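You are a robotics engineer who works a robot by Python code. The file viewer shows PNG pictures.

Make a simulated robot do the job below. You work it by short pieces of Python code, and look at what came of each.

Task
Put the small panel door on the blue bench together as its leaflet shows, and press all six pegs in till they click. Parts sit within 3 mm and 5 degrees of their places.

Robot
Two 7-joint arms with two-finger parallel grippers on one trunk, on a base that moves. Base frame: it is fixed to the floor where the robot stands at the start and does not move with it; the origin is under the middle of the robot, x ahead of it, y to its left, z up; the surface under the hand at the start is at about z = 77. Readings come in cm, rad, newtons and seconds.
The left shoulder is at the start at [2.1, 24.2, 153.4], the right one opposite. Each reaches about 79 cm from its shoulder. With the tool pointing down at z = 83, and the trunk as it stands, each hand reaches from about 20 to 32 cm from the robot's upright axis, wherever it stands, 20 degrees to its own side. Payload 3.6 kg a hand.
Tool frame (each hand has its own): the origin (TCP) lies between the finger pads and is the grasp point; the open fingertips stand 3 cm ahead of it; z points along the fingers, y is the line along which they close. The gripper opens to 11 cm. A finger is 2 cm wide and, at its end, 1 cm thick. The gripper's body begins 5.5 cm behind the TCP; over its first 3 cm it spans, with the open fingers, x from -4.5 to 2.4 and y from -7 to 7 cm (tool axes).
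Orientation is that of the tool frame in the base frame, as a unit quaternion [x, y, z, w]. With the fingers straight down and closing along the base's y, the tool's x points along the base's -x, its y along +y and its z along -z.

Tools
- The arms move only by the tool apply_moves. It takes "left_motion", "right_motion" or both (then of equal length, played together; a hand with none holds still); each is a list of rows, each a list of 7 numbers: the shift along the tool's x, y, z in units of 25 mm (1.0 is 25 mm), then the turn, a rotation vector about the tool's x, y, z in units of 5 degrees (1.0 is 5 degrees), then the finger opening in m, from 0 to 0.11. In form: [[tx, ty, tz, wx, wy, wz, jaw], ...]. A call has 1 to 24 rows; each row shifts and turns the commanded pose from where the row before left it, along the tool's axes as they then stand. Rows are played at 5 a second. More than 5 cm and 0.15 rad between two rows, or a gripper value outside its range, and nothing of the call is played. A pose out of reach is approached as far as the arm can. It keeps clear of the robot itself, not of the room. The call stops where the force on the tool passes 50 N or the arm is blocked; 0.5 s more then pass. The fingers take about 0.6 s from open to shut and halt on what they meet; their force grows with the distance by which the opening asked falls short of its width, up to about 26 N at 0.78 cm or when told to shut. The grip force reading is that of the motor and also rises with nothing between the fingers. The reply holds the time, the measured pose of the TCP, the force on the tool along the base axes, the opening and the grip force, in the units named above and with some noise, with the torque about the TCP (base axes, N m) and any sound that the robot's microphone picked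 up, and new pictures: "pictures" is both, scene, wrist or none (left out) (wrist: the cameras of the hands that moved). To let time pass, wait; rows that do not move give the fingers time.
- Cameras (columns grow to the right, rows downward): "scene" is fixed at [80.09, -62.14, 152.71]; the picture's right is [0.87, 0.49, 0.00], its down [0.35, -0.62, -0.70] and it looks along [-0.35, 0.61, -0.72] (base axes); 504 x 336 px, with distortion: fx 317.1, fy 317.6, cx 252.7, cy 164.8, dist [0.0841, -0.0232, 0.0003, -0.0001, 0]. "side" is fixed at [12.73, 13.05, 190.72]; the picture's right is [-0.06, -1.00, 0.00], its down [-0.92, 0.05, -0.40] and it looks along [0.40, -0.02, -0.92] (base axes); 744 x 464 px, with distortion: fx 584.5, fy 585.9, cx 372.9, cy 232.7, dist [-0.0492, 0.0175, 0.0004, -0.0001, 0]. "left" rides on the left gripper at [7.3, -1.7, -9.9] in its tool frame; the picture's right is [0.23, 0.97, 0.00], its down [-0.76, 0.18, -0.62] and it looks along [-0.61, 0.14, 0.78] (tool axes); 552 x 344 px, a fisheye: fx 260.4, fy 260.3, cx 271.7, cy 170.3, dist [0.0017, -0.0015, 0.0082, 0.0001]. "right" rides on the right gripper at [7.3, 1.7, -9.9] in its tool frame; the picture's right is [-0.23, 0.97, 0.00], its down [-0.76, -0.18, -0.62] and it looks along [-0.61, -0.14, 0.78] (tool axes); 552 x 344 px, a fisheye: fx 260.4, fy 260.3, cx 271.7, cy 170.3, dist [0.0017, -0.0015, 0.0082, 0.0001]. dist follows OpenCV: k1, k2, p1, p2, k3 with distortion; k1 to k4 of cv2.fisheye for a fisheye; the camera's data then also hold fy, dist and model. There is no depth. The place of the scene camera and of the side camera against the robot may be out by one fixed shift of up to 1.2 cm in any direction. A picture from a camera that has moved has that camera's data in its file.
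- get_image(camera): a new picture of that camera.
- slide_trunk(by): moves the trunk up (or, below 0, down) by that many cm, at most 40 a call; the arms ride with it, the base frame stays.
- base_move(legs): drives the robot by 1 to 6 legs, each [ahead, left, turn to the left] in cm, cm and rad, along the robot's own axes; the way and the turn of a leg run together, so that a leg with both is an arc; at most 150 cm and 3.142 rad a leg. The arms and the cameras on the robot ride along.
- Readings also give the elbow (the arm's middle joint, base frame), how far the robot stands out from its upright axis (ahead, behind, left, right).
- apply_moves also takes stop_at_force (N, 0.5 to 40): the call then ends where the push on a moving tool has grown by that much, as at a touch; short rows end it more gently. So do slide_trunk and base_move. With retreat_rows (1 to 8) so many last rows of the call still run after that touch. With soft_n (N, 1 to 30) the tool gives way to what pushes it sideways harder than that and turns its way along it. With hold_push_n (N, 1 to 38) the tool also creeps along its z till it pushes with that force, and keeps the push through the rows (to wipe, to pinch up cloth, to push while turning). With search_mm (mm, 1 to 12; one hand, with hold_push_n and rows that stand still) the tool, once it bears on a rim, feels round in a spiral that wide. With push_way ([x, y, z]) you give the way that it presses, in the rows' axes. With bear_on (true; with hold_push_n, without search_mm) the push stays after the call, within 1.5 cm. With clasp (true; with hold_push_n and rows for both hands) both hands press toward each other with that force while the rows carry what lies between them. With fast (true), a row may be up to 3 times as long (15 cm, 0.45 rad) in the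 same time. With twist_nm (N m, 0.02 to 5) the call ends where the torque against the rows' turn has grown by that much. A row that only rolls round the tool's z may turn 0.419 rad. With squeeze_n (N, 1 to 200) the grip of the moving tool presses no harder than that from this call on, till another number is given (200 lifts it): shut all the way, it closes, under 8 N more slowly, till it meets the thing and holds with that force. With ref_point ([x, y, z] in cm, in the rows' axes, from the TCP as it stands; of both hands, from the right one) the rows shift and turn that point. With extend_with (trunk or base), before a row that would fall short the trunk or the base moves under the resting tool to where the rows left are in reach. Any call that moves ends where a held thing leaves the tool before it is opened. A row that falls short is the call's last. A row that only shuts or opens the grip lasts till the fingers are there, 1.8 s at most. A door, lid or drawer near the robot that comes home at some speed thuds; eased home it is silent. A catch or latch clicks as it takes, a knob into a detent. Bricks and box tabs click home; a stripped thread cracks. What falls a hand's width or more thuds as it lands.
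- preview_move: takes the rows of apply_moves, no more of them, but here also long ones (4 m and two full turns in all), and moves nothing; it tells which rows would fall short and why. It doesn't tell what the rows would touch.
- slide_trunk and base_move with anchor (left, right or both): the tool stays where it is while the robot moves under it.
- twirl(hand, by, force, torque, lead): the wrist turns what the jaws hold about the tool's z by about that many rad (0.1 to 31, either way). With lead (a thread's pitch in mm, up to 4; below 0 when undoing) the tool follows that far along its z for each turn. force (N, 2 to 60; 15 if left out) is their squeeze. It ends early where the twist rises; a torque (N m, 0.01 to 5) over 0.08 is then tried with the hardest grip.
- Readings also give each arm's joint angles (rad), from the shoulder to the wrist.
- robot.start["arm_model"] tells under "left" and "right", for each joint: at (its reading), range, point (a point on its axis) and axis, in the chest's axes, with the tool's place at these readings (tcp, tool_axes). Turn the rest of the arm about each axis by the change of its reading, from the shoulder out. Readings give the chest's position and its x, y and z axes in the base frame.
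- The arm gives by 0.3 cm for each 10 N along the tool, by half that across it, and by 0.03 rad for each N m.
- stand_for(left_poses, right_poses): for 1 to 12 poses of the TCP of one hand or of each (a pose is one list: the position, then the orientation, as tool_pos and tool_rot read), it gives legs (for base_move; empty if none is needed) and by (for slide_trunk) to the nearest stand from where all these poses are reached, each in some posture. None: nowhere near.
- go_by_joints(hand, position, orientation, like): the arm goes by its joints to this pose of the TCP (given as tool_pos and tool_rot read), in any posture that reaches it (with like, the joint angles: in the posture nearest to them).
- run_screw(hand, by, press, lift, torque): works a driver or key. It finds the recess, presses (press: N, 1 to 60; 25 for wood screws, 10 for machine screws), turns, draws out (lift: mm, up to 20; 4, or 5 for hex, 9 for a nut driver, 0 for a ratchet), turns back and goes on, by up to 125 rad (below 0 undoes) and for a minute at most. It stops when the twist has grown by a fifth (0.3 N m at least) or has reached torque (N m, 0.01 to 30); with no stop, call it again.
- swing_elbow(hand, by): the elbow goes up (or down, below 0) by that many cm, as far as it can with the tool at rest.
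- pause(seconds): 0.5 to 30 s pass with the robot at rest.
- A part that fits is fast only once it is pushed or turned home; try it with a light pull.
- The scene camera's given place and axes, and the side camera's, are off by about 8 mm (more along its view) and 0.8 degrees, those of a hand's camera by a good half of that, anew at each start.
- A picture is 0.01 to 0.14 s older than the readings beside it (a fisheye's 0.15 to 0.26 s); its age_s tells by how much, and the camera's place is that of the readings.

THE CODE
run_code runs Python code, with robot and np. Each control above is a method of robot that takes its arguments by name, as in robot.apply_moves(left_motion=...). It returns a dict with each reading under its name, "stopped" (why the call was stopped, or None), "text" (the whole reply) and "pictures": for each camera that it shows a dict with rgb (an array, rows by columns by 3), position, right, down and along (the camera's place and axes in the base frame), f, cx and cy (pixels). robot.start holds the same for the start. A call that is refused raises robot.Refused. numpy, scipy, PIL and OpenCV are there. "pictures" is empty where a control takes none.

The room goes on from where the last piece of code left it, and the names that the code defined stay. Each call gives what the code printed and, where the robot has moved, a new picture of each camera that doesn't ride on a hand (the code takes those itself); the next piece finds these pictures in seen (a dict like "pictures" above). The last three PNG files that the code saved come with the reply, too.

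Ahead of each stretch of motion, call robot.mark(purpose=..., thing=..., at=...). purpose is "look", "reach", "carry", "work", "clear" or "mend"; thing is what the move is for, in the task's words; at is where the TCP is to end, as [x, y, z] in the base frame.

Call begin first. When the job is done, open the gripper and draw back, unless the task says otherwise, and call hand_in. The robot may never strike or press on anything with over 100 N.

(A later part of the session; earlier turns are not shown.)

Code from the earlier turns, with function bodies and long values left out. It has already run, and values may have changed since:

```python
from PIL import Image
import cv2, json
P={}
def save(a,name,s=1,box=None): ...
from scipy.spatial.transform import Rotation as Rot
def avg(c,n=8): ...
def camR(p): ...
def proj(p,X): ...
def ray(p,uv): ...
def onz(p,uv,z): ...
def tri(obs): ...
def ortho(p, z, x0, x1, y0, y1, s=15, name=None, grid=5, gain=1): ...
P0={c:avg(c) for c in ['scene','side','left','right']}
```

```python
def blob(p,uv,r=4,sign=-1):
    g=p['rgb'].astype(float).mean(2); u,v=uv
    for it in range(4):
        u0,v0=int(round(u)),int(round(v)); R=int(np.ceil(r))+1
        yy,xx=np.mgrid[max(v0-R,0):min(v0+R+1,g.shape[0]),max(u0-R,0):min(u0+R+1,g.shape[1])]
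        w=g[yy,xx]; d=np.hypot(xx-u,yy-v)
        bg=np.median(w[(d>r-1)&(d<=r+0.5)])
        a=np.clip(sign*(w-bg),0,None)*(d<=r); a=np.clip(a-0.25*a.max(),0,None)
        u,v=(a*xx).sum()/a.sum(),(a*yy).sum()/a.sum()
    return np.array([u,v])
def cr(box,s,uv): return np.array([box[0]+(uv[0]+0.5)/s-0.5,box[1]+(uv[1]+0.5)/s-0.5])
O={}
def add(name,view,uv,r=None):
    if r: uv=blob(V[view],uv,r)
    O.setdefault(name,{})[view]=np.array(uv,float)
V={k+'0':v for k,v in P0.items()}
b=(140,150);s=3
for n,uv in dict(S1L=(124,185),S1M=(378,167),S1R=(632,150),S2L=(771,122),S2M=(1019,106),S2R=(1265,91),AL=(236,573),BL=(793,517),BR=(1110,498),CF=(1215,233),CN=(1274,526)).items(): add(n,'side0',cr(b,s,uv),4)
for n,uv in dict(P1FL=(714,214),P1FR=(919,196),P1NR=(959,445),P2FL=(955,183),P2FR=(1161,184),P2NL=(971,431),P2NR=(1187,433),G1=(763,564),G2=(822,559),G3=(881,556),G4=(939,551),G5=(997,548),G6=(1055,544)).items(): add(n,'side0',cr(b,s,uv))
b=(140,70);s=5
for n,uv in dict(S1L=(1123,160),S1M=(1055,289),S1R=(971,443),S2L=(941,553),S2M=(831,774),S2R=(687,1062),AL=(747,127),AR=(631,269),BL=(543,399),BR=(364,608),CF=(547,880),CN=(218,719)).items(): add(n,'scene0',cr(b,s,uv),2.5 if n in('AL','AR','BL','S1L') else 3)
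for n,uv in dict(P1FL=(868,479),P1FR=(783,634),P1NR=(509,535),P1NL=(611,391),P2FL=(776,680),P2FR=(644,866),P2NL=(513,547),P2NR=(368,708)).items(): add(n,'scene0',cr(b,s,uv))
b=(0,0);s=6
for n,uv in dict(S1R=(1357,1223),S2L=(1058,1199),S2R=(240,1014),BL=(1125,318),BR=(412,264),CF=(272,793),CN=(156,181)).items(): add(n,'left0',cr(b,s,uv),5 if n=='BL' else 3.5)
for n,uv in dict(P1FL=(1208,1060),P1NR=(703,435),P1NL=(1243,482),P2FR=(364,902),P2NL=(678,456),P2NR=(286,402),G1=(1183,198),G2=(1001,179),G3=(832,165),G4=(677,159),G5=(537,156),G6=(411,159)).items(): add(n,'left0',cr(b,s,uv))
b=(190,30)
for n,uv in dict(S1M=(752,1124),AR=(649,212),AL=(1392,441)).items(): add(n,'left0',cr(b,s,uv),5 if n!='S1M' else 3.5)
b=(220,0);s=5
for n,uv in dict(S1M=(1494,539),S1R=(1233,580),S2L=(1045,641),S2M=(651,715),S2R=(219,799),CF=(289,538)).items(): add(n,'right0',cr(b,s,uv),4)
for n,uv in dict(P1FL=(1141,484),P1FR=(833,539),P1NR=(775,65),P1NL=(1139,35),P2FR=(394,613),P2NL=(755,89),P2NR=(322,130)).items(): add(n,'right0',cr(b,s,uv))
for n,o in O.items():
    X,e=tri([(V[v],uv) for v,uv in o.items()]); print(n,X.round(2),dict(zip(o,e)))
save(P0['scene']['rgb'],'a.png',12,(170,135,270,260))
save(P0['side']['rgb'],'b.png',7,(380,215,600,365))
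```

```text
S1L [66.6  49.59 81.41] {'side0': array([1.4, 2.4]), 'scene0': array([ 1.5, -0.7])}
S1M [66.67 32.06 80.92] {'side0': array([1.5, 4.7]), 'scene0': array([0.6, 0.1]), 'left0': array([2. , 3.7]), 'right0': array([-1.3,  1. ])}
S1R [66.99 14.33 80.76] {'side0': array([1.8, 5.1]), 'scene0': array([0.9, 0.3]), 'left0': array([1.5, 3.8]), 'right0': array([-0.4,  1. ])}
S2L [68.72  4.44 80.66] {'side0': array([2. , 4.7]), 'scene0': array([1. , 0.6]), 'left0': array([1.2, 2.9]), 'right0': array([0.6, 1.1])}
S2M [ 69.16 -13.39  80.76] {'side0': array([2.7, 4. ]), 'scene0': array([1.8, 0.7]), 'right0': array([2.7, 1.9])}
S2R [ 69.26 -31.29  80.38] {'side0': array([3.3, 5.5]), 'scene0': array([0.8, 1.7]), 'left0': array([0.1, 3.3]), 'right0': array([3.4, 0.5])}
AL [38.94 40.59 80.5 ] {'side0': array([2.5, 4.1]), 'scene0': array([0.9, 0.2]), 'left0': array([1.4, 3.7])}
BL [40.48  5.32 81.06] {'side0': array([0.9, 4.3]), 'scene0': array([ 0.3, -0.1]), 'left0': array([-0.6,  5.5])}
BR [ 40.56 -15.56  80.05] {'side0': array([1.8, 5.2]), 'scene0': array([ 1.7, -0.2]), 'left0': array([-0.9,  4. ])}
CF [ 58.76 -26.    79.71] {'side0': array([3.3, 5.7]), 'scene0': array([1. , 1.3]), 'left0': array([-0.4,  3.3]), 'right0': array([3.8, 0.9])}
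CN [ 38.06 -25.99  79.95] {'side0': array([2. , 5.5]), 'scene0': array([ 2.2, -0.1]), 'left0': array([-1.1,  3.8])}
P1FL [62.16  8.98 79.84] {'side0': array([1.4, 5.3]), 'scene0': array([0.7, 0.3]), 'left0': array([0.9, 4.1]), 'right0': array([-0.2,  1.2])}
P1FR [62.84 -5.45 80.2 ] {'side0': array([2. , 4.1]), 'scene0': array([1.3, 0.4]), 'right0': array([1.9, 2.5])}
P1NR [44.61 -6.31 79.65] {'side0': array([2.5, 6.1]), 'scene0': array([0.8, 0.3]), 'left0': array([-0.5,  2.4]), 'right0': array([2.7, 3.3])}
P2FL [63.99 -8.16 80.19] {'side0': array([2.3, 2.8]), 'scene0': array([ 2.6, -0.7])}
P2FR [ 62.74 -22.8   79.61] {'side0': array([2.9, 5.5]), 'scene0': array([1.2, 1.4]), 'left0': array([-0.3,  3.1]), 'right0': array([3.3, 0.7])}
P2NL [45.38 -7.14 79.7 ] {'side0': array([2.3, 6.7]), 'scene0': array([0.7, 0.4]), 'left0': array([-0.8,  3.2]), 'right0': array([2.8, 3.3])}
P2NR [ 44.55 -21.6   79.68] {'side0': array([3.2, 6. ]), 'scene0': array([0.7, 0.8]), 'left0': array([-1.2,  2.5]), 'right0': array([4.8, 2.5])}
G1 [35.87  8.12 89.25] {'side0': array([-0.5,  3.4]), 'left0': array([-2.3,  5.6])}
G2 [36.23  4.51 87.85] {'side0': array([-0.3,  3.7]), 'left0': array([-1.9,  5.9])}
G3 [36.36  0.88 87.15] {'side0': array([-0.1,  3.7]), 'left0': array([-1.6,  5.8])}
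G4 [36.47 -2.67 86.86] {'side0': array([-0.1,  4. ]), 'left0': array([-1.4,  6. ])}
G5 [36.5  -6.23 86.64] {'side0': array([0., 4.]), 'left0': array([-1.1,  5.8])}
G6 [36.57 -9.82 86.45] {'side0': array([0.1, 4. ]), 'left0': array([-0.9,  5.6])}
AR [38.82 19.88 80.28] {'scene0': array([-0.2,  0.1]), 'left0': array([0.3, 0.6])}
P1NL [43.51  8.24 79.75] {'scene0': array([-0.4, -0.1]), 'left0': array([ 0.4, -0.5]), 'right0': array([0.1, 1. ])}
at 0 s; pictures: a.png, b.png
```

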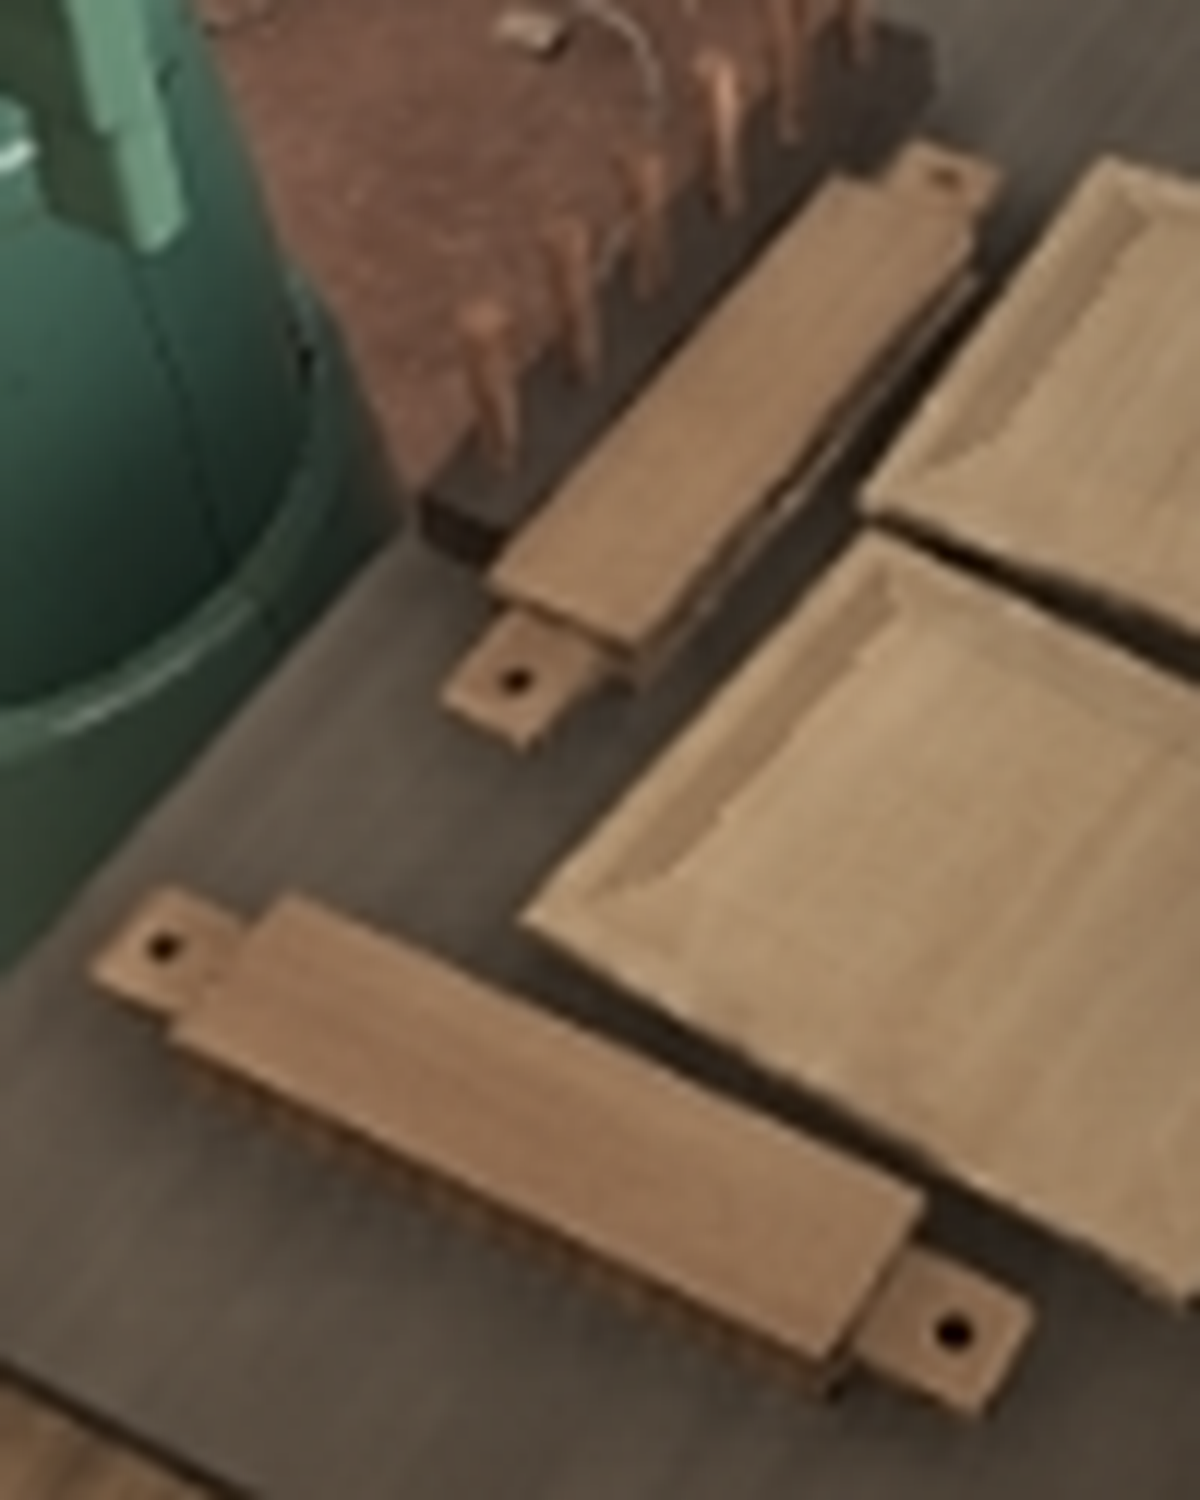

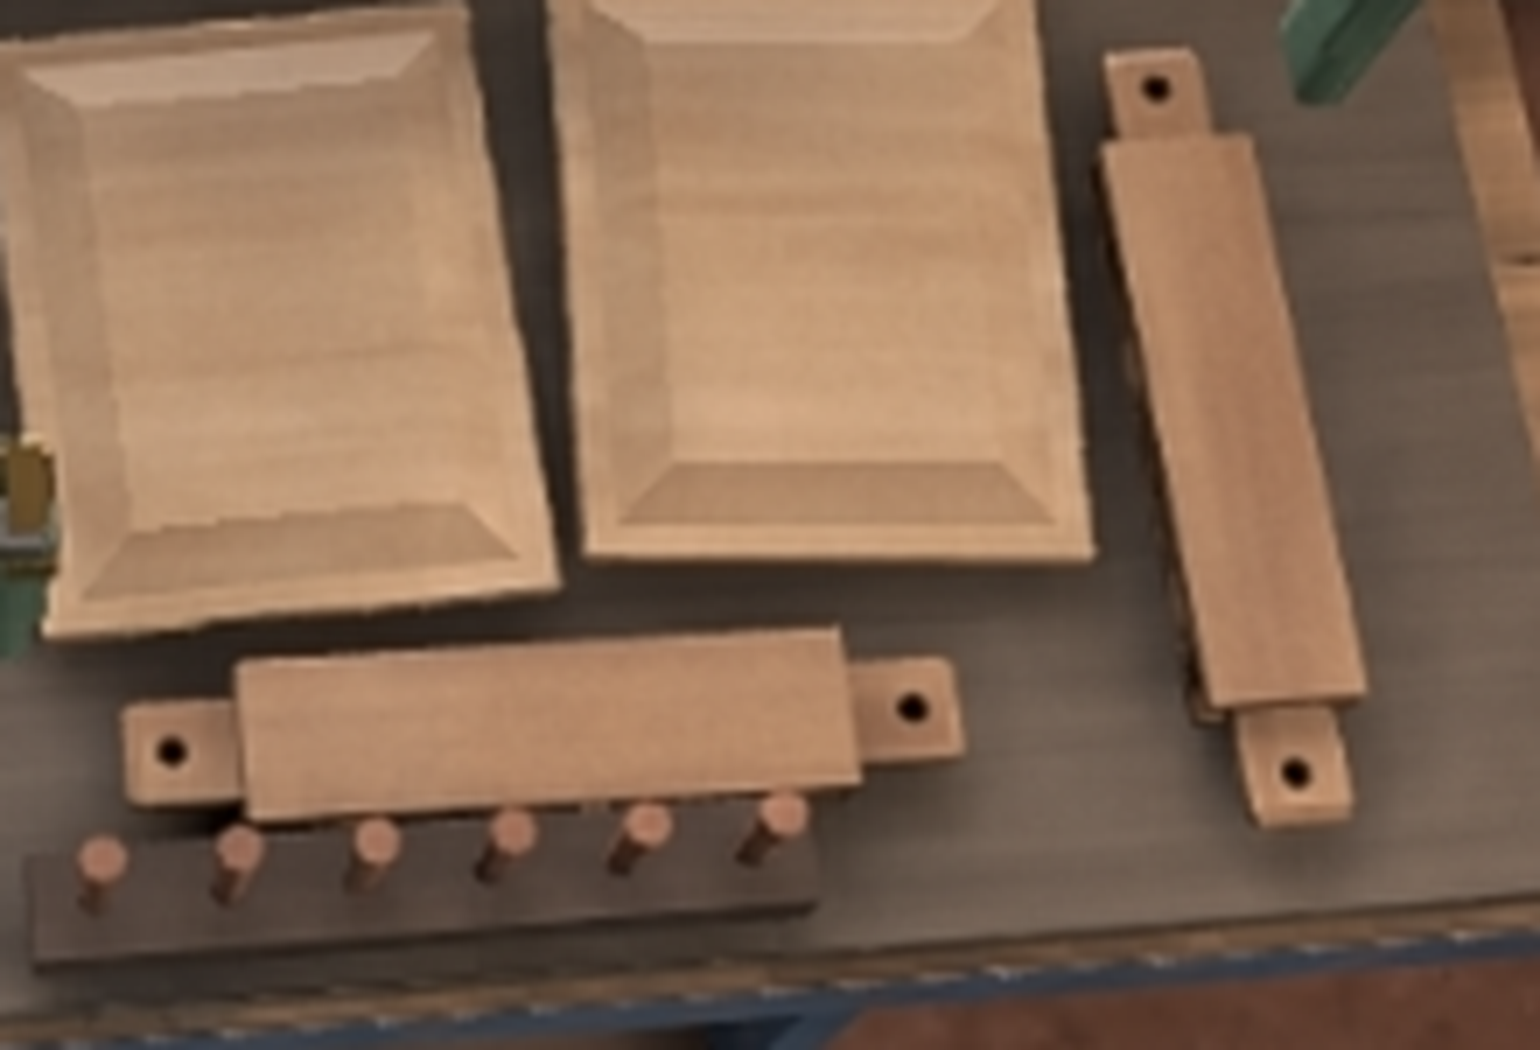

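```python
st=robot.start
def Tof(r,h): return np.array(r[h+'_tool_pos'],float),Rot.from_quat(r[h+'_tool_rot']).as_matrix()
def crop(p,box,s,pts=(),gain=1,lines=()):
    im=np.array(Image.fromarray(p['rgb']).crop(box).resize((int((box[2]-box[0])*s),int((box[3]-box[1])*s)),Image.BICUBIC))
    im=np.clip(im.astype(float)*gain,0,255).astype(np.uint8)
    f=lambda uv:(int(round((uv[0]-box[0]+0.5)*s-0.5)),int(round((uv[1]-box[1]+0.5)*s-0.5)))
    for uv in pts: cv2.drawMarker(im,f(uv),(255,0,0),cv2.MARKER_CROSS,9,1)
    for L in lines:
        cv2.polylines(im,[np.array([f(u) for u in L],np.int32)],False,(0,255,255),1,cv2.LINE_AA)
    return im
r=robot.get_image(camera='left'); print(r.keys()); print(r['text'])
ims=[]
for h,boxes in [('left',[(130,90,210,170),(330,130,410,210)]),('right',[(120,135,200,215),(335,90,415,170)])]:
    t,R=Tof(st,h); p=P0[h]
    print(h,R.T@(p['position']-t),(camR(p)@R).round(4))
    pts=[proj(p,t+R@np.array([x,y,3])) for x in(-1,1) for y in (-5.5,5.5)]
    ims.append(np.hstack([crop(p,b,9,pts,1.4) for b in boxes]))
Image.fromarray(np.vstack(ims)).save('a.png')
```

```text
dict_keys(['stopped', 'text', 'taken', 'pictures'])
taken
left [ 7.4  -1.56 -9.68] [[ 2.265e-01  9.740e-01  1.000e-04]
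 [-7.619e-01  1.773e-01 -6.230e-01]
 [-6.068e-01  1.411e-01  7.822e-01]]
right [ 7.28364559  1.80559271 -9.92364559] [[-0.2266  0.974  -0.0038]
 [-0.7613 -0.1795 -0.623 ]
 [-0.6075 -0.1382  0.7822]]
at 0 s; pictures: a.png
```

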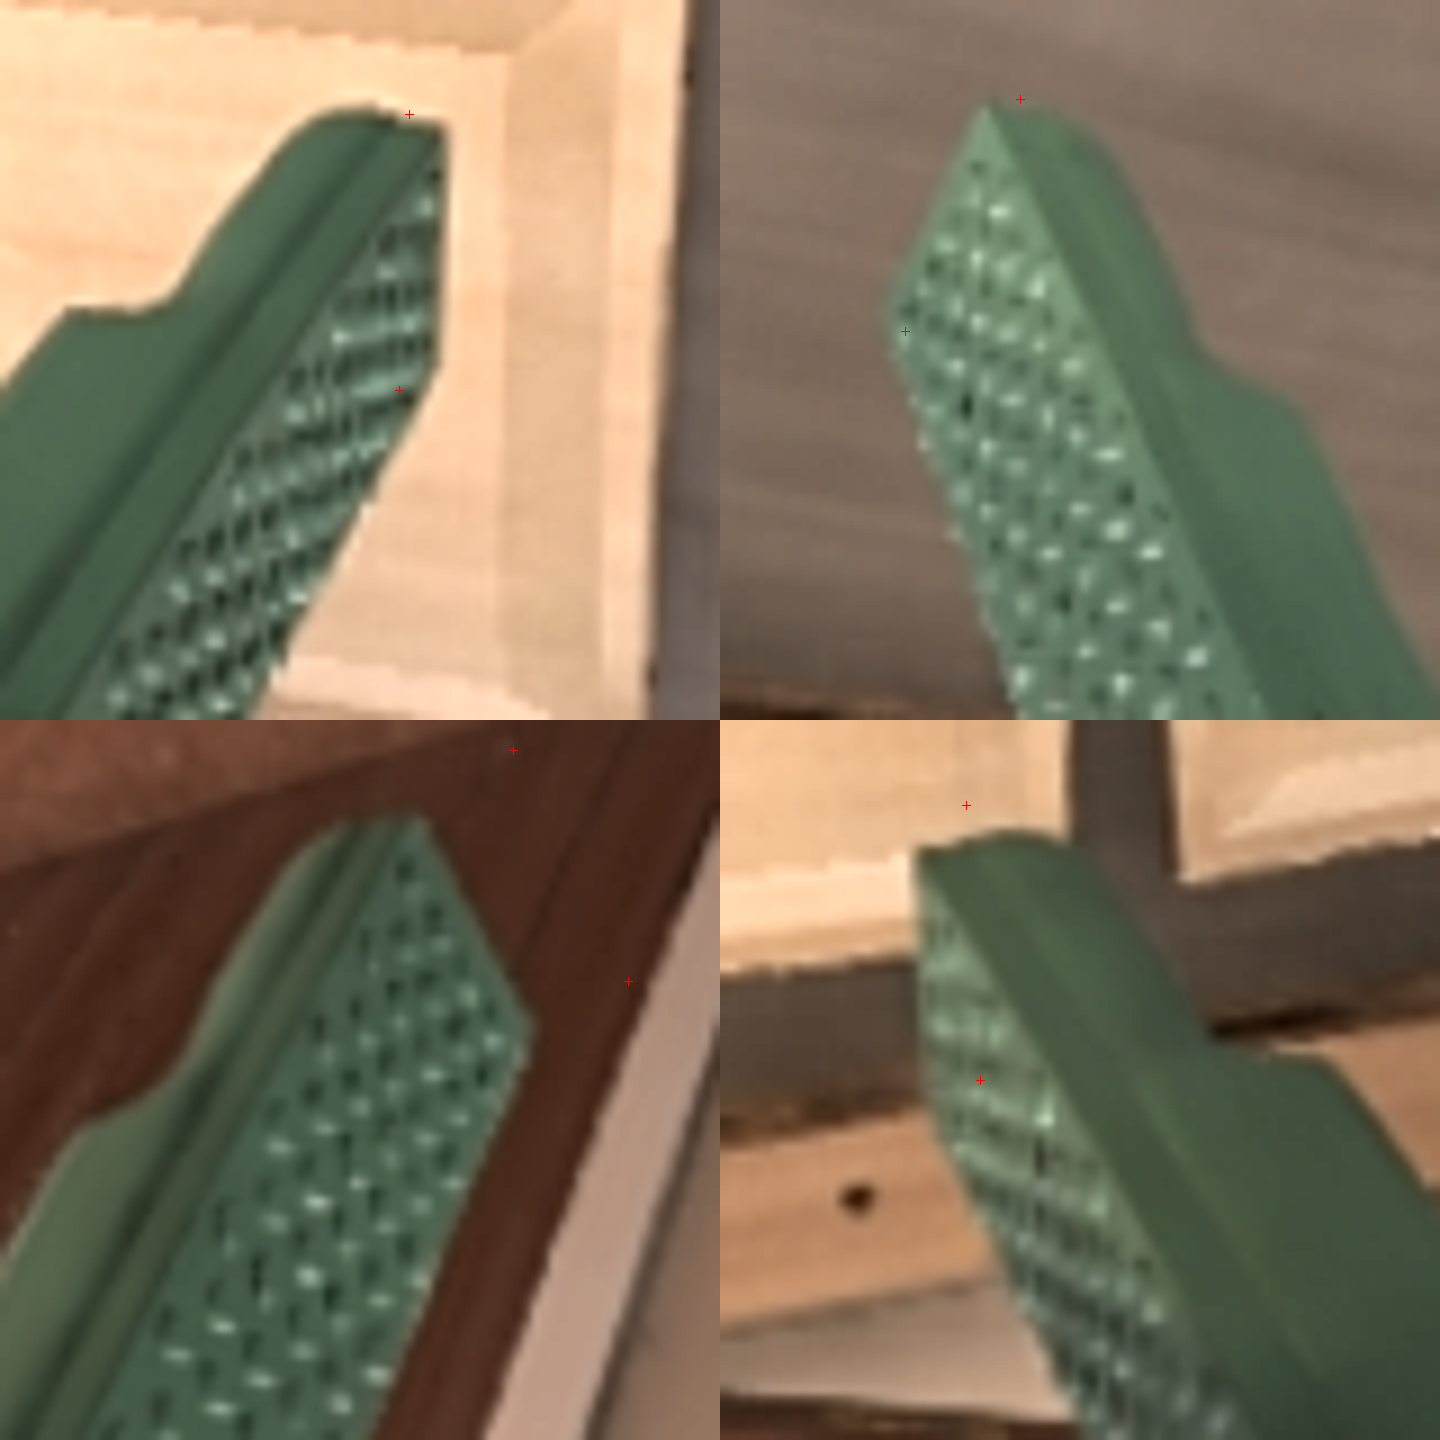

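```python
from scipy.optimize import least_squares
def avg(c,n=8):
    ps=[robot.get_image(camera=c)['pictures'][c] for i in range(n)]
    p=dict(ps[-1]); p['rgb']=np.mean([q['rgb'] for q in ps],0).round().astype(np.uint8)
    for k in ['position','right','down','along']: p[k]=np.mean([q[k] for q in ps],0)
    p['sd']=np.std([q['position'] for q in ps],0); p['cam']=c
    return p
for c in ['scene','side','left','right']:
    V[c+'0']=avg(c,12); print(c,V[c+'0']['position'],V[c+'0']['sd'],V[c+'0']['right'],V[c+'0']['down'],V[c+'0']['along'])
print(st['left_tool_pos'],st['left_tool_rot'],st['right_tool_pos'],st['right_tool_rot'])
print([m for m in dir(robot) if not m.startswith('_')])
```

```text
scene [ 80.09 -62.14 152.71] [1.42108547e-14 7.10542736e-15 0.00000000e+00] [0.8694 0.494  0.    ] [ 0.3536 -0.6222 -0.6984] [-0.3451  0.6072 -0.7157]
side [ 12.73  13.05 190.72] [1.77635684e-15 1.77635684e-15 0.00000000e+00] [-0.0563 -0.9984  0.    ] [-0.9158  0.0517 -0.3982] [ 0.3976 -0.0224 -0.9173]
left [ 30.53  14.41 114.11] [1.06581410e-14 1.77635684e-15 2.84217094e-14] [-2.265e-01  9.740e-01 -1.000e-04] [0.7619 0.1773 0.623 ] [ 0.6068  0.1411 -0.7822]
right [ 38.44 -23.11 123.8 ] [0.00000000e+00 3.55271368e-15 2.84217094e-14] [0.2285 0.9735 0.0019] [ 0.7609 -0.1798  0.6234] [ 0.6072 -0.141  -0.782 ]
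[37.93, 15.97, 104.43] [0.0, 1.0, 0.0, 0.0] [45.72, -24.95, 113.88] [0.001, 1.0, -0.001, 0.0]
['Refused', 'start']
at 0 s; pictures: none, as the robot has not moved
```

```python
MP={'left':np.array([7.3,-1.7,-9.9]),'right':np.array([7.3,1.7,-9.9])}
def orth(M):
    U,S,Vt=np.linalg.svd(np.array(M,float)); return U@Vt
MR={'left':orth([[0.2268,0.974,0],[-0.7616,0.1774,-0.623],[-0.607,0.1413,0.782]]),'right':orth([[-0.2268,0.974,0],[-0.7616,-0.1774,-0.623],[-0.607,-0.1413,0.782]])}
def toolof(p):
    R=camR(p).T@MR[p['cam']]; return np.array(p['position'])-R@MP[p['cam']],R
def corr(p,e,n=None):
    q=dict(p); M=camR(p); pos=np.array(p['position'],float)
    pos=pos+M.T@e[:3]; M=Rot.from_rotvec(e[3:]).as_matrix().T@M
    if n is not None:
        t,_=toolof(p); Rn=Rot.from_rotvec(n[3:]).as_matrix(); pos=t+Rn@(pos-t)+n[:3]; M=M@Rn.T
    q['position']=pos; q['right'],q['down'],q['along']=M; return q
def toolcam(h):
    q=dict(V[h+'0']); q['position']=MP[h]; q['right'],q['down'],q['along']=MR[h]; return q
# finger corners: (hand, sx, sy, opening, uv)
FO=[('left',1,-1,11,cr((130,90),9,(447,124))),('left',-1,-1,11,cr((130,90),9,(440,376))),
    ('left',1,1,11,cr((330,130),9,(988-720,100))),('left',-1,1,11,cr((330,130),9,(880-720,313))),
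    ('right',1,-1,11,cr((120,135),9,(421,812-720))),('right',-1,-1,11,cr((120,135),9,(537,1026-720))),
    ('right',1,1,11,cr((335,90),9,(913-720,850-720))),('right',-1,1,11,cr((335,90),9,(922-720,1104-720)))]
def zgroup(n):
    if n[0]=='S' and len(n)==3: return 0
    if n in('AL','AR','BL','BR','CF','CN'): return 1
    if n[0]=='P' and len(n)==4: return 2
    if n[0]=='G' and len(n)==2: return 3
    if n[0]=='t': return 0
    if n[0]=='h': return 1
    return None
ZP={}
def BA(verbose=True):
    global E,PT,NV,ZG,FP
    cams=['scene','side','left','right']; names=[n for n in O if len(O[n])>=2 or zgroup(n) is not None]
    hv=[v for v in V if V[v]['cam'] in MP and any(v in O[n] for n in names)]
    X0=[tri([(V[v],uv) for v,uv in O[n].items()])[0] if len(O[n])>1 else onz(V[list(O[n])[0]],list(O[n].values())[0],80) for n in names]
    x0=np.concatenate([np.zeros(24),np.zeros(6*len(hv)),[80.5,80,80,86],[0.92,0.2,3],np.ravel(X0)])
    def un(x):
        e=dict(zip(cams,x[:24].reshape(4,6))); k=24+6*len(hv); nv=dict(zip(hv,x[24:k].reshape(-1,6)))
        return e,nv,x[k:k+4],x[k+4:k+7],dict(zip(names,x[k+7:].reshape(-1,3)))
    byv={v:[n for n in names if v in O[n]] for v in V}; byv={v:l for v,l in byv.items() if l}
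    def f(x):
        e,nv,zg,fp,pt=un(x); r=[]
        for c in cams:
            r+=list(e[c][:3]/(0.3 if c in MP else 0.8))+list(e[c][3:]/(0.006 if c in MP else 0.01))
        for v in hv: r+=list(nv[v][:3]/0.08)+list(nv[v][3:]/0.002)
        for v,l in byv.items():
            q=corr(V[v],e[V[v]['cam']],nv.get(v))
            d=proj(q,np.array([pt[n] for n in l]))-np.array([O[n][v] for n in l])
            sg=np.array([0.6 if n[0] in 'PGt' else 0.3 for n in l])[:,None]
            r+=list((d/sg).ravel())
        for n in names:
            g=zgroup(n)
            if g is not None: r.append((pt[n][2]-zg[g])/0.02)
        tc={h:corr(toolcam(h),e[h]) for h in MP}
        for h,sx,sy,op,uv in FO: r+=list((proj(tc[h],[sx*fp[0],sy*(op/2-fp[1]),fp[2]])-uv)/0.6)
        r+=[(fp[0]-1)/0.1,(fp[1]-0)/0.2,(fp[2]-3)/0.2]
        return np.array(r)
    s=least_squares(f,x0,loss='soft_l1',f_scale=2,x_scale='jac')
    E,NV,ZG,FP,PT=un(s.x); sd=np.sqrt(np.diag(np.linalg.inv(s.jac.T@s.jac))); Es,_,Zs,Fs,Ps=un(sd)
    print('cost',s.cost,len(s.fun)-len(s.x))
    for c in cams: print(c,E[c][:3].round(2),np.degrees(E[c][3:]).round(2),'+-',Es[c][:3].round(2),np.degrees(Es[c][3:]).round(2))
    print('z',ZG.round(2),Zs.round(2),'finger',FP.round(2),Fs.round(2))
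    if verbose:
        for v in hv: print(v,NV[v][:3].round(2),NV[v][3:].round(4))
        for n in names: print(n,PT[n].round(2),Ps[n].round(2),'maxres',max(np.abs(proj(C(v),PT[n])-O[n][v]).max() for v in O[n]).round(1))
def C(v):
    p=V[v] if isinstance(v,str) else v
    return corr(p,E[p['cam']],NV.get(v) if isinstance(v,str) else None)
BA()
```

```text
cost 41.057939289198984 118
scene [-0.56  0.14  0.16] [-0.11  0.15  0.14] +- [0.36 0.37 0.37] [0.16 0.19 0.18]
side [-0.16  0.12 -0.72] [-0.68  0.43  0.2 ] +- [0.43 0.47 0.35] [0.24 0.21 0.14]
left [ 0.18 -0.04 -0.48] [-0.03 -0.11 -0.21] +- [0.05 0.11 0.25] [0.19 0.15 0.13]
right [ 0.84 -0.32  0.48] [ 0.03 -0.56 -0.02] +- [0.06 0.11 0.24] [0.22 0.19 0.13]
z [80.44 79.74 79.56 85.79] [0.34 0.34 0.33 0.35] finger [0.93 0.04 2.93] [0.02 0.1  0.18]
left0 [0.   0.   0.05] [-0.0004 -0.0003  0.    ]
right0 [ 0.   -0.   -0.05] [-0.0021  0.0003  0.0006]
S1L [66.06 49.51 80.44] [0.3  0.27 0.34] maxres 0.1
S1M [66.34 31.77 80.44] [0.28 0.18 0.34] maxres 0.2
S1R [66.57 13.98 80.44] [0.27 0.12 0.34] maxres 0.1
S2L [68.22  4.07 80.45] [0.28 0.11 0.34] maxres 0.8
S2M [ 68.43 -13.75  80.44] [0.28 0.11 0.34] maxres 0.2
S2R [ 68.62 -31.55  80.44] [0.29 0.17 0.34] maxres 0.2
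AL [38.38 40.8  79.74] [0.21 0.21 0.34] maxres 0.2
BL [39.94  4.83 79.74] [0.19 0.08 0.34] maxres 2.1
BR [ 39.89 -16.07  79.74] [0.19 0.12 0.34] maxres 0.1
CF [ 58.18 -26.27  79.74] [0.25 0.14 0.34] maxres 0.2
CN [ 37.33 -26.56  79.74] [0.2  0.15 0.34] maxres 0.1
P1FL [61.72  8.63 79.56] [0.27 0.12 0.33] maxres 0.5
P1FR [62.26 -5.76 79.56] [0.27 0.13 0.33] maxres 0.7
P1NR [44.15 -6.6  79.56] [0.2  0.1  0.33] maxres 0.5
P2FL [63.13 -8.64 79.56] [0.28 0.15 0.33] maxres 0.5
P2FR [ 62.18 -23.1   79.56] [0.27 0.14 0.33] maxres 0.4
P2NL [44.9  -7.44 79.56] [0.21 0.1  0.33] maxres 0.7
P2NR [ 44.04 -21.89  79.56] [0.21 0.13 0.33] maxres 0.3
G1 [35.71  7.32 85.79] [0.18 0.1  0.35] maxres 0.3
G2 [35.75  3.73 85.79] [0.18 0.11 0.35] maxres 0.1
G3 [35.73  0.13 85.79] [0.18 0.12 0.35] maxres 0.2
G4 [35.77 -3.46 85.79] [0.19 0.14 0.35] maxres 0.0
G5 [35.75 -7.04 85.79] [0.19 0.15 0.35] maxres 0.1
G6 [ 35.79 -10.63  85.79] [0.19 0.16 0.35] maxres 0.2
AR [38.66 19.95 79.74] [0.19 0.12 0.34] maxres 0.1
P1NL [43.53  8.05 79.56] [0.21 0.11 0.33] maxres 0.4
at 0 s; pictures: none, as the robot has not moved
```

```python
print(O['BL']['left0'],proj(C('left0'),PT['BL']))
add('BL','left0',cr((0,0),6,(1125,318)),6); print(O['BL']['left0'])
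ortho(C('side0'),80.44,30,75,-38,14,28,'a.png',grid=2)
ortho(C('left0'),80.44,30,50,-20,14,44,'b.png',grid=1,gain=1.2)
ortho(C('side0'),80.44,30,75,6,58,28,'c.png',grid=2,gain=1.3)
```

```text
[187.15562008  52.75381896] [187.24176966  52.92215235]
[187.15979041  52.74819485]
at 0 s; pictures: a.png, b.png, c.png
```

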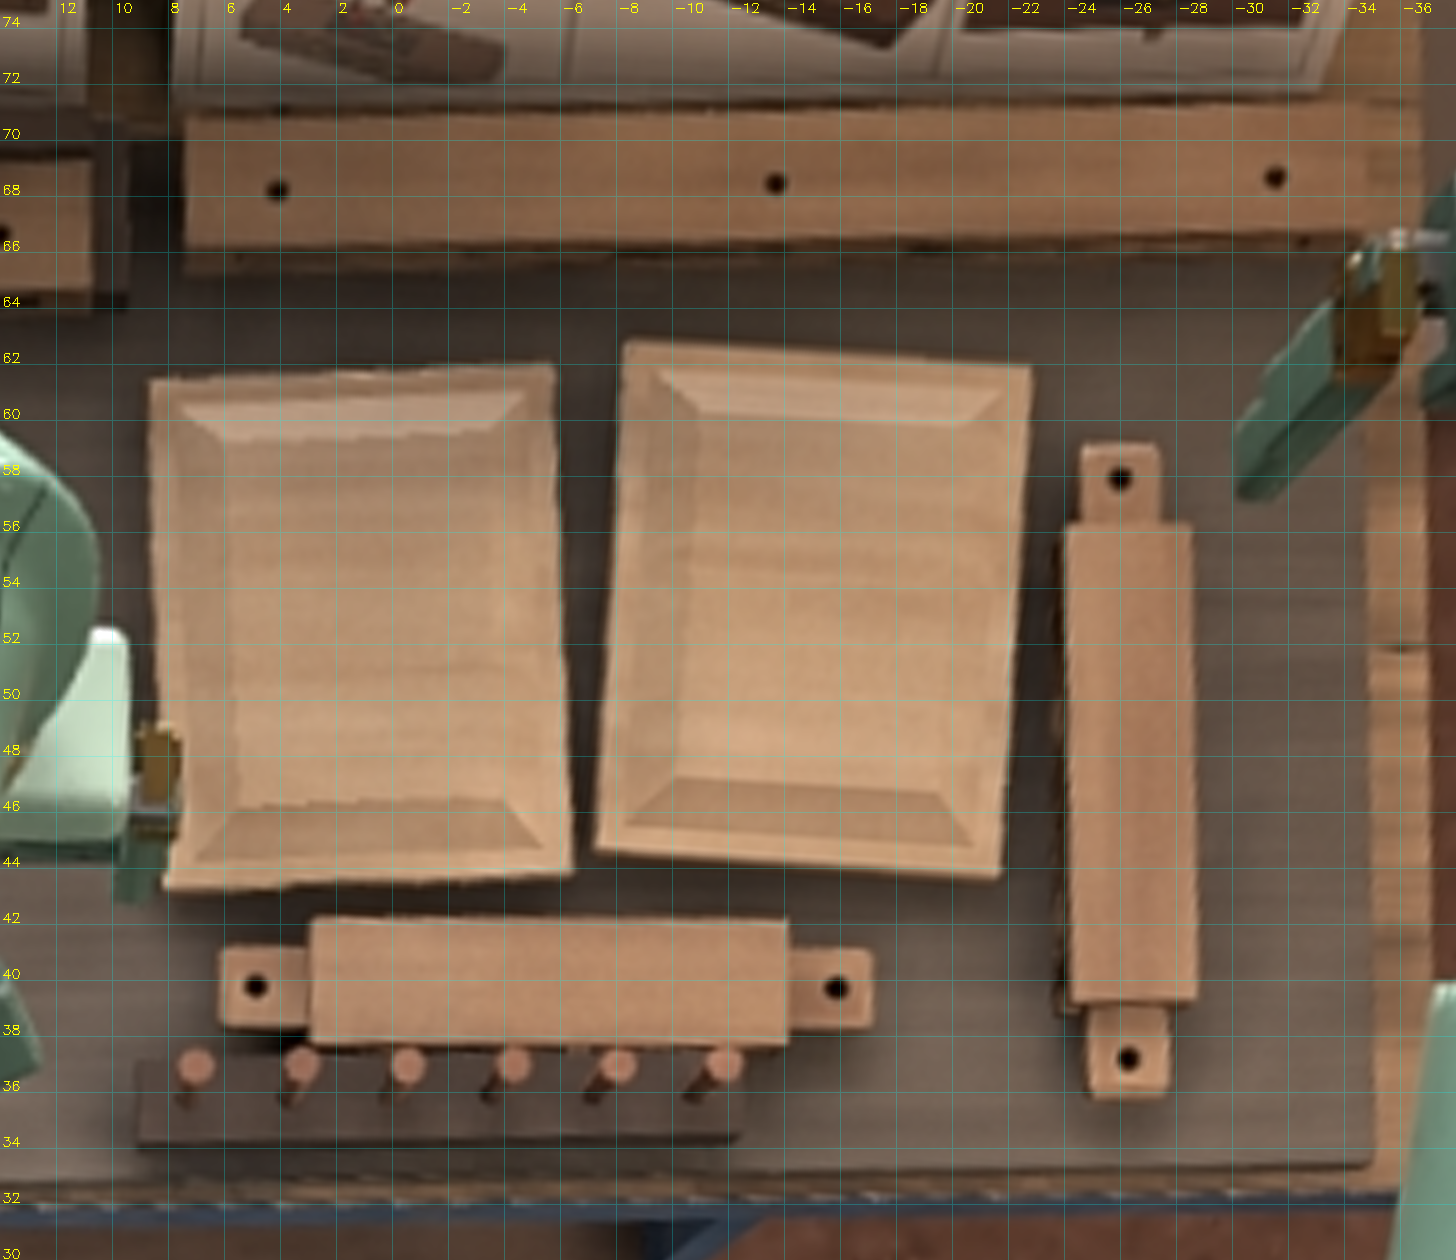

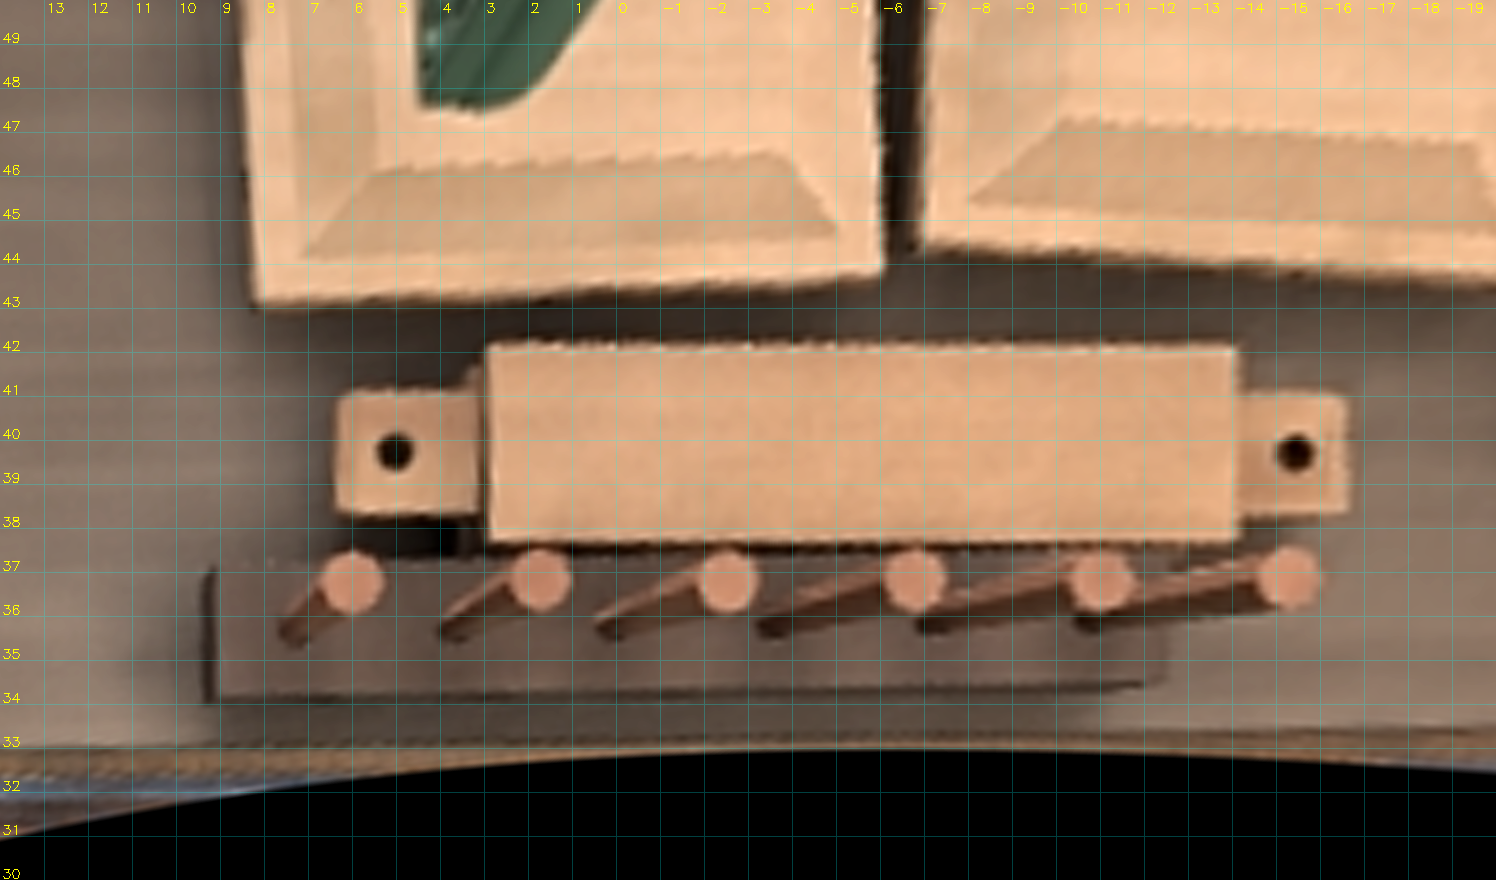

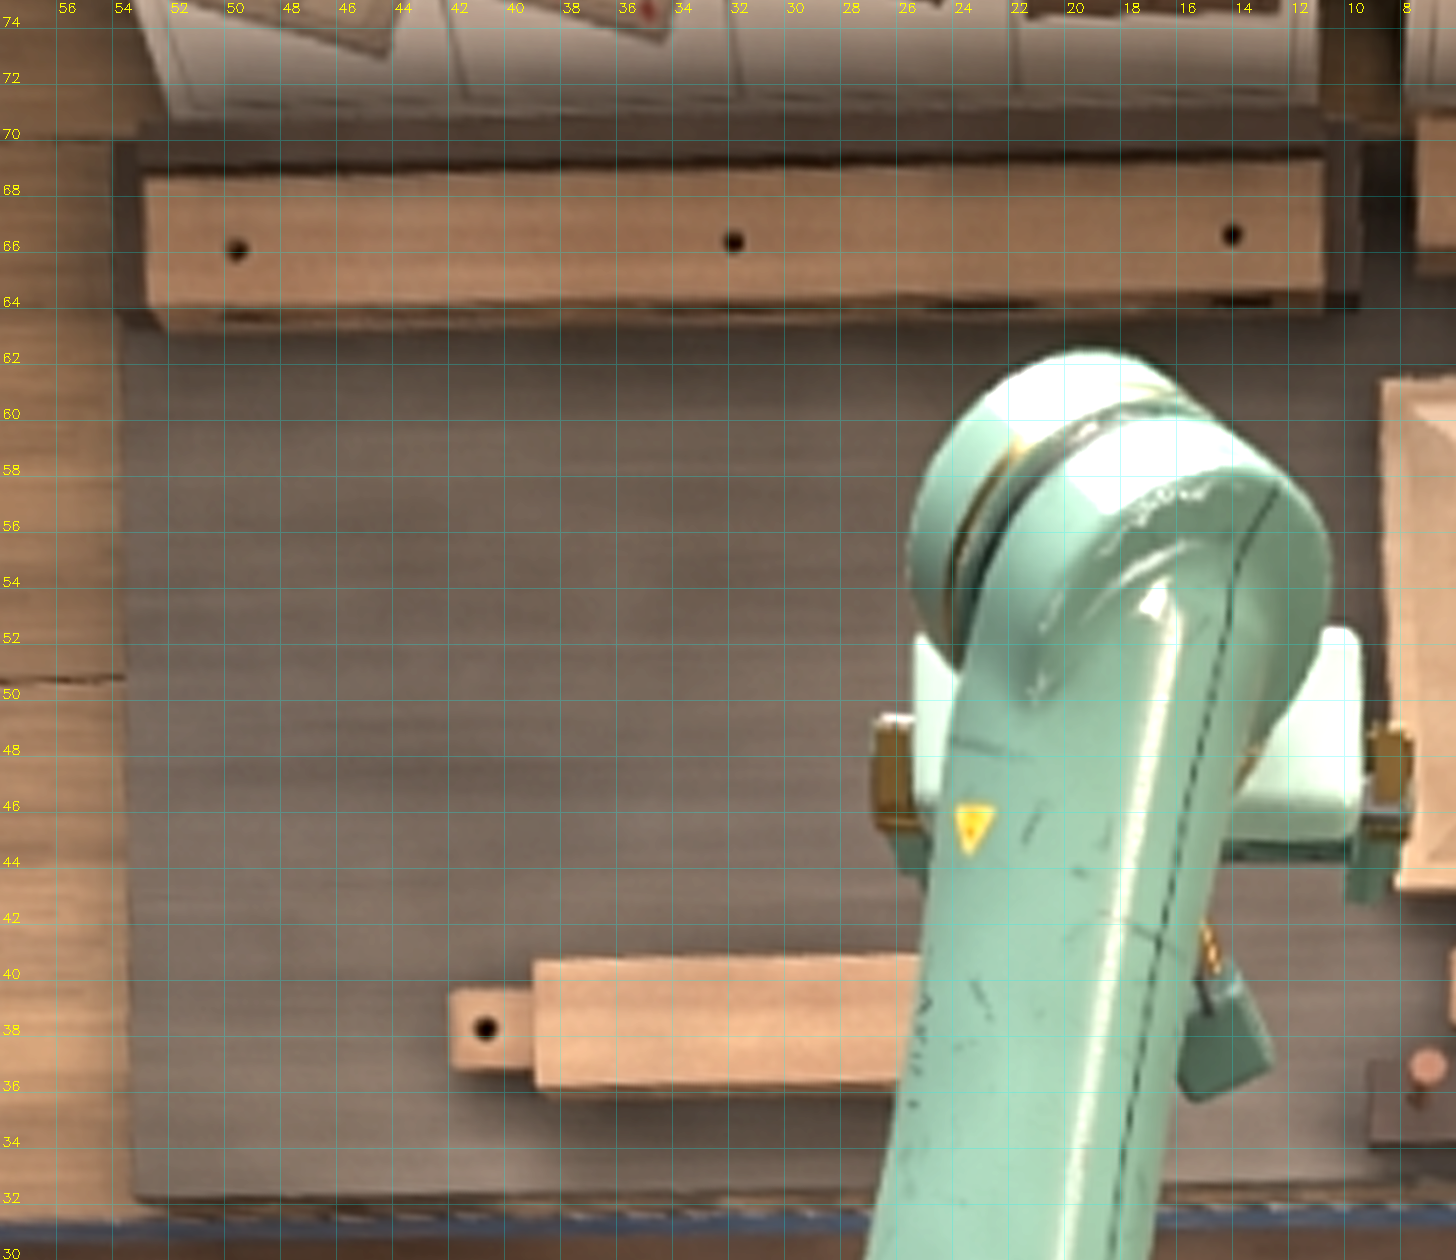

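```python
R0=np.diag([-1.,1,-1])
def Rz(d): return Rot.from_euler('z',d,degrees=True).as_matrix()
def Ry(d): return Rot.from_euler('y',d,degrees=True).as_matrix()
def Rx(d): return Rot.from_euler('x',d,degrees=True).as_matrix()
def D(yaw): return Rz(yaw)@R0
def pose(p,R): return [float(x) for x in p]+[float(x) for x in Rot.from_matrix(R).as_quat()]
def sf(**k):
    try:
        r=robot.stand_for(**k); return r['text'] if r else None
    except Exception as e: return 'ERR '+str(e)
print(sf(left_poses=[pose([38.5,30.4,81.7],D(90))]))
print(sf(left_poses=[pose([38.5,30.4,81.7],D(90)),pose([55.6,49.4,81.7],D(0))]))
print(sf(right_poses=[pose([47.7,-26.4,81.7],D(0))]))
print(sf(right_poses=[pose([47.7,-26.4,81.7],D(0)),pose([56,13.9,81.7],D(0))]))
print(sf(right_poses=[pose([68.8,-13.7,81.9],D(90))]))
print(sf(left_poses=[pose([68.8,-13.7,81.9],D(90))]))
print(sf(left_poses=[pose([66.1,49.5,86],D(0)),pose([66.6,14,86],D(0)),pose([35.7,-10.6,86],D(0))]))
# leaflet corners
for n,a,b in [('lock top L',(373,34),(440,137)),('lock top R',(590,28),(398,298)),('door top R',(359,45),(441,130)),('door top L',(135,59),(453,55))]:
    print(n,tri([(C('side0'),np.array(a,float)),(C('scene0'),np.array(b,float))]))
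save(P0['scene']['rgb'],'a.png',4.5,(250,40,504,336))
save(P0['scene']['rgb'],'b.png',4.5,(60,0,320,300))
save(P0['side']['rgb'],'c.png',2)
```

```text
legs: []
by: -20.0
legs: []
by: -50.0
legs: []
by: -30.0
legs: [[0.0, 0.0, 0.262]]
by: -60.0
legs: [[0.0, 0.0, 0.262]]
by: -60.0
legs: [[0.0, -7.5, 0.0], [0.0, 0.0, -0.524]]
by: -60.0
legs: [[0.0, 7.5, 0.0], [0.0, 0.0, -0.262]]
by: -60.0
lock top L (array([ 89.45543269,   7.78141127, 103.87034604]), [array([0.7, 1.7]), array([ 1.7, -0.6])])
lock top R (array([ 89.10214053, -34.34073994, 103.66867605]), [array([0.7, 1.3]), array([ 2. , -0.4])])
door top R (array([ 88.75943752,  10.80551038, 102.99666533]), [array([-0.9, -2.5]), array([-2.4,  0.9])])
door top L (array([ 87.30053291,  53.0501475 , 102.72672129]), [array([0.9, 2.1]), array([ 1.4, -0.8])])
at 0 s; pictures: scene, side, a.png, b.png, c.png
```

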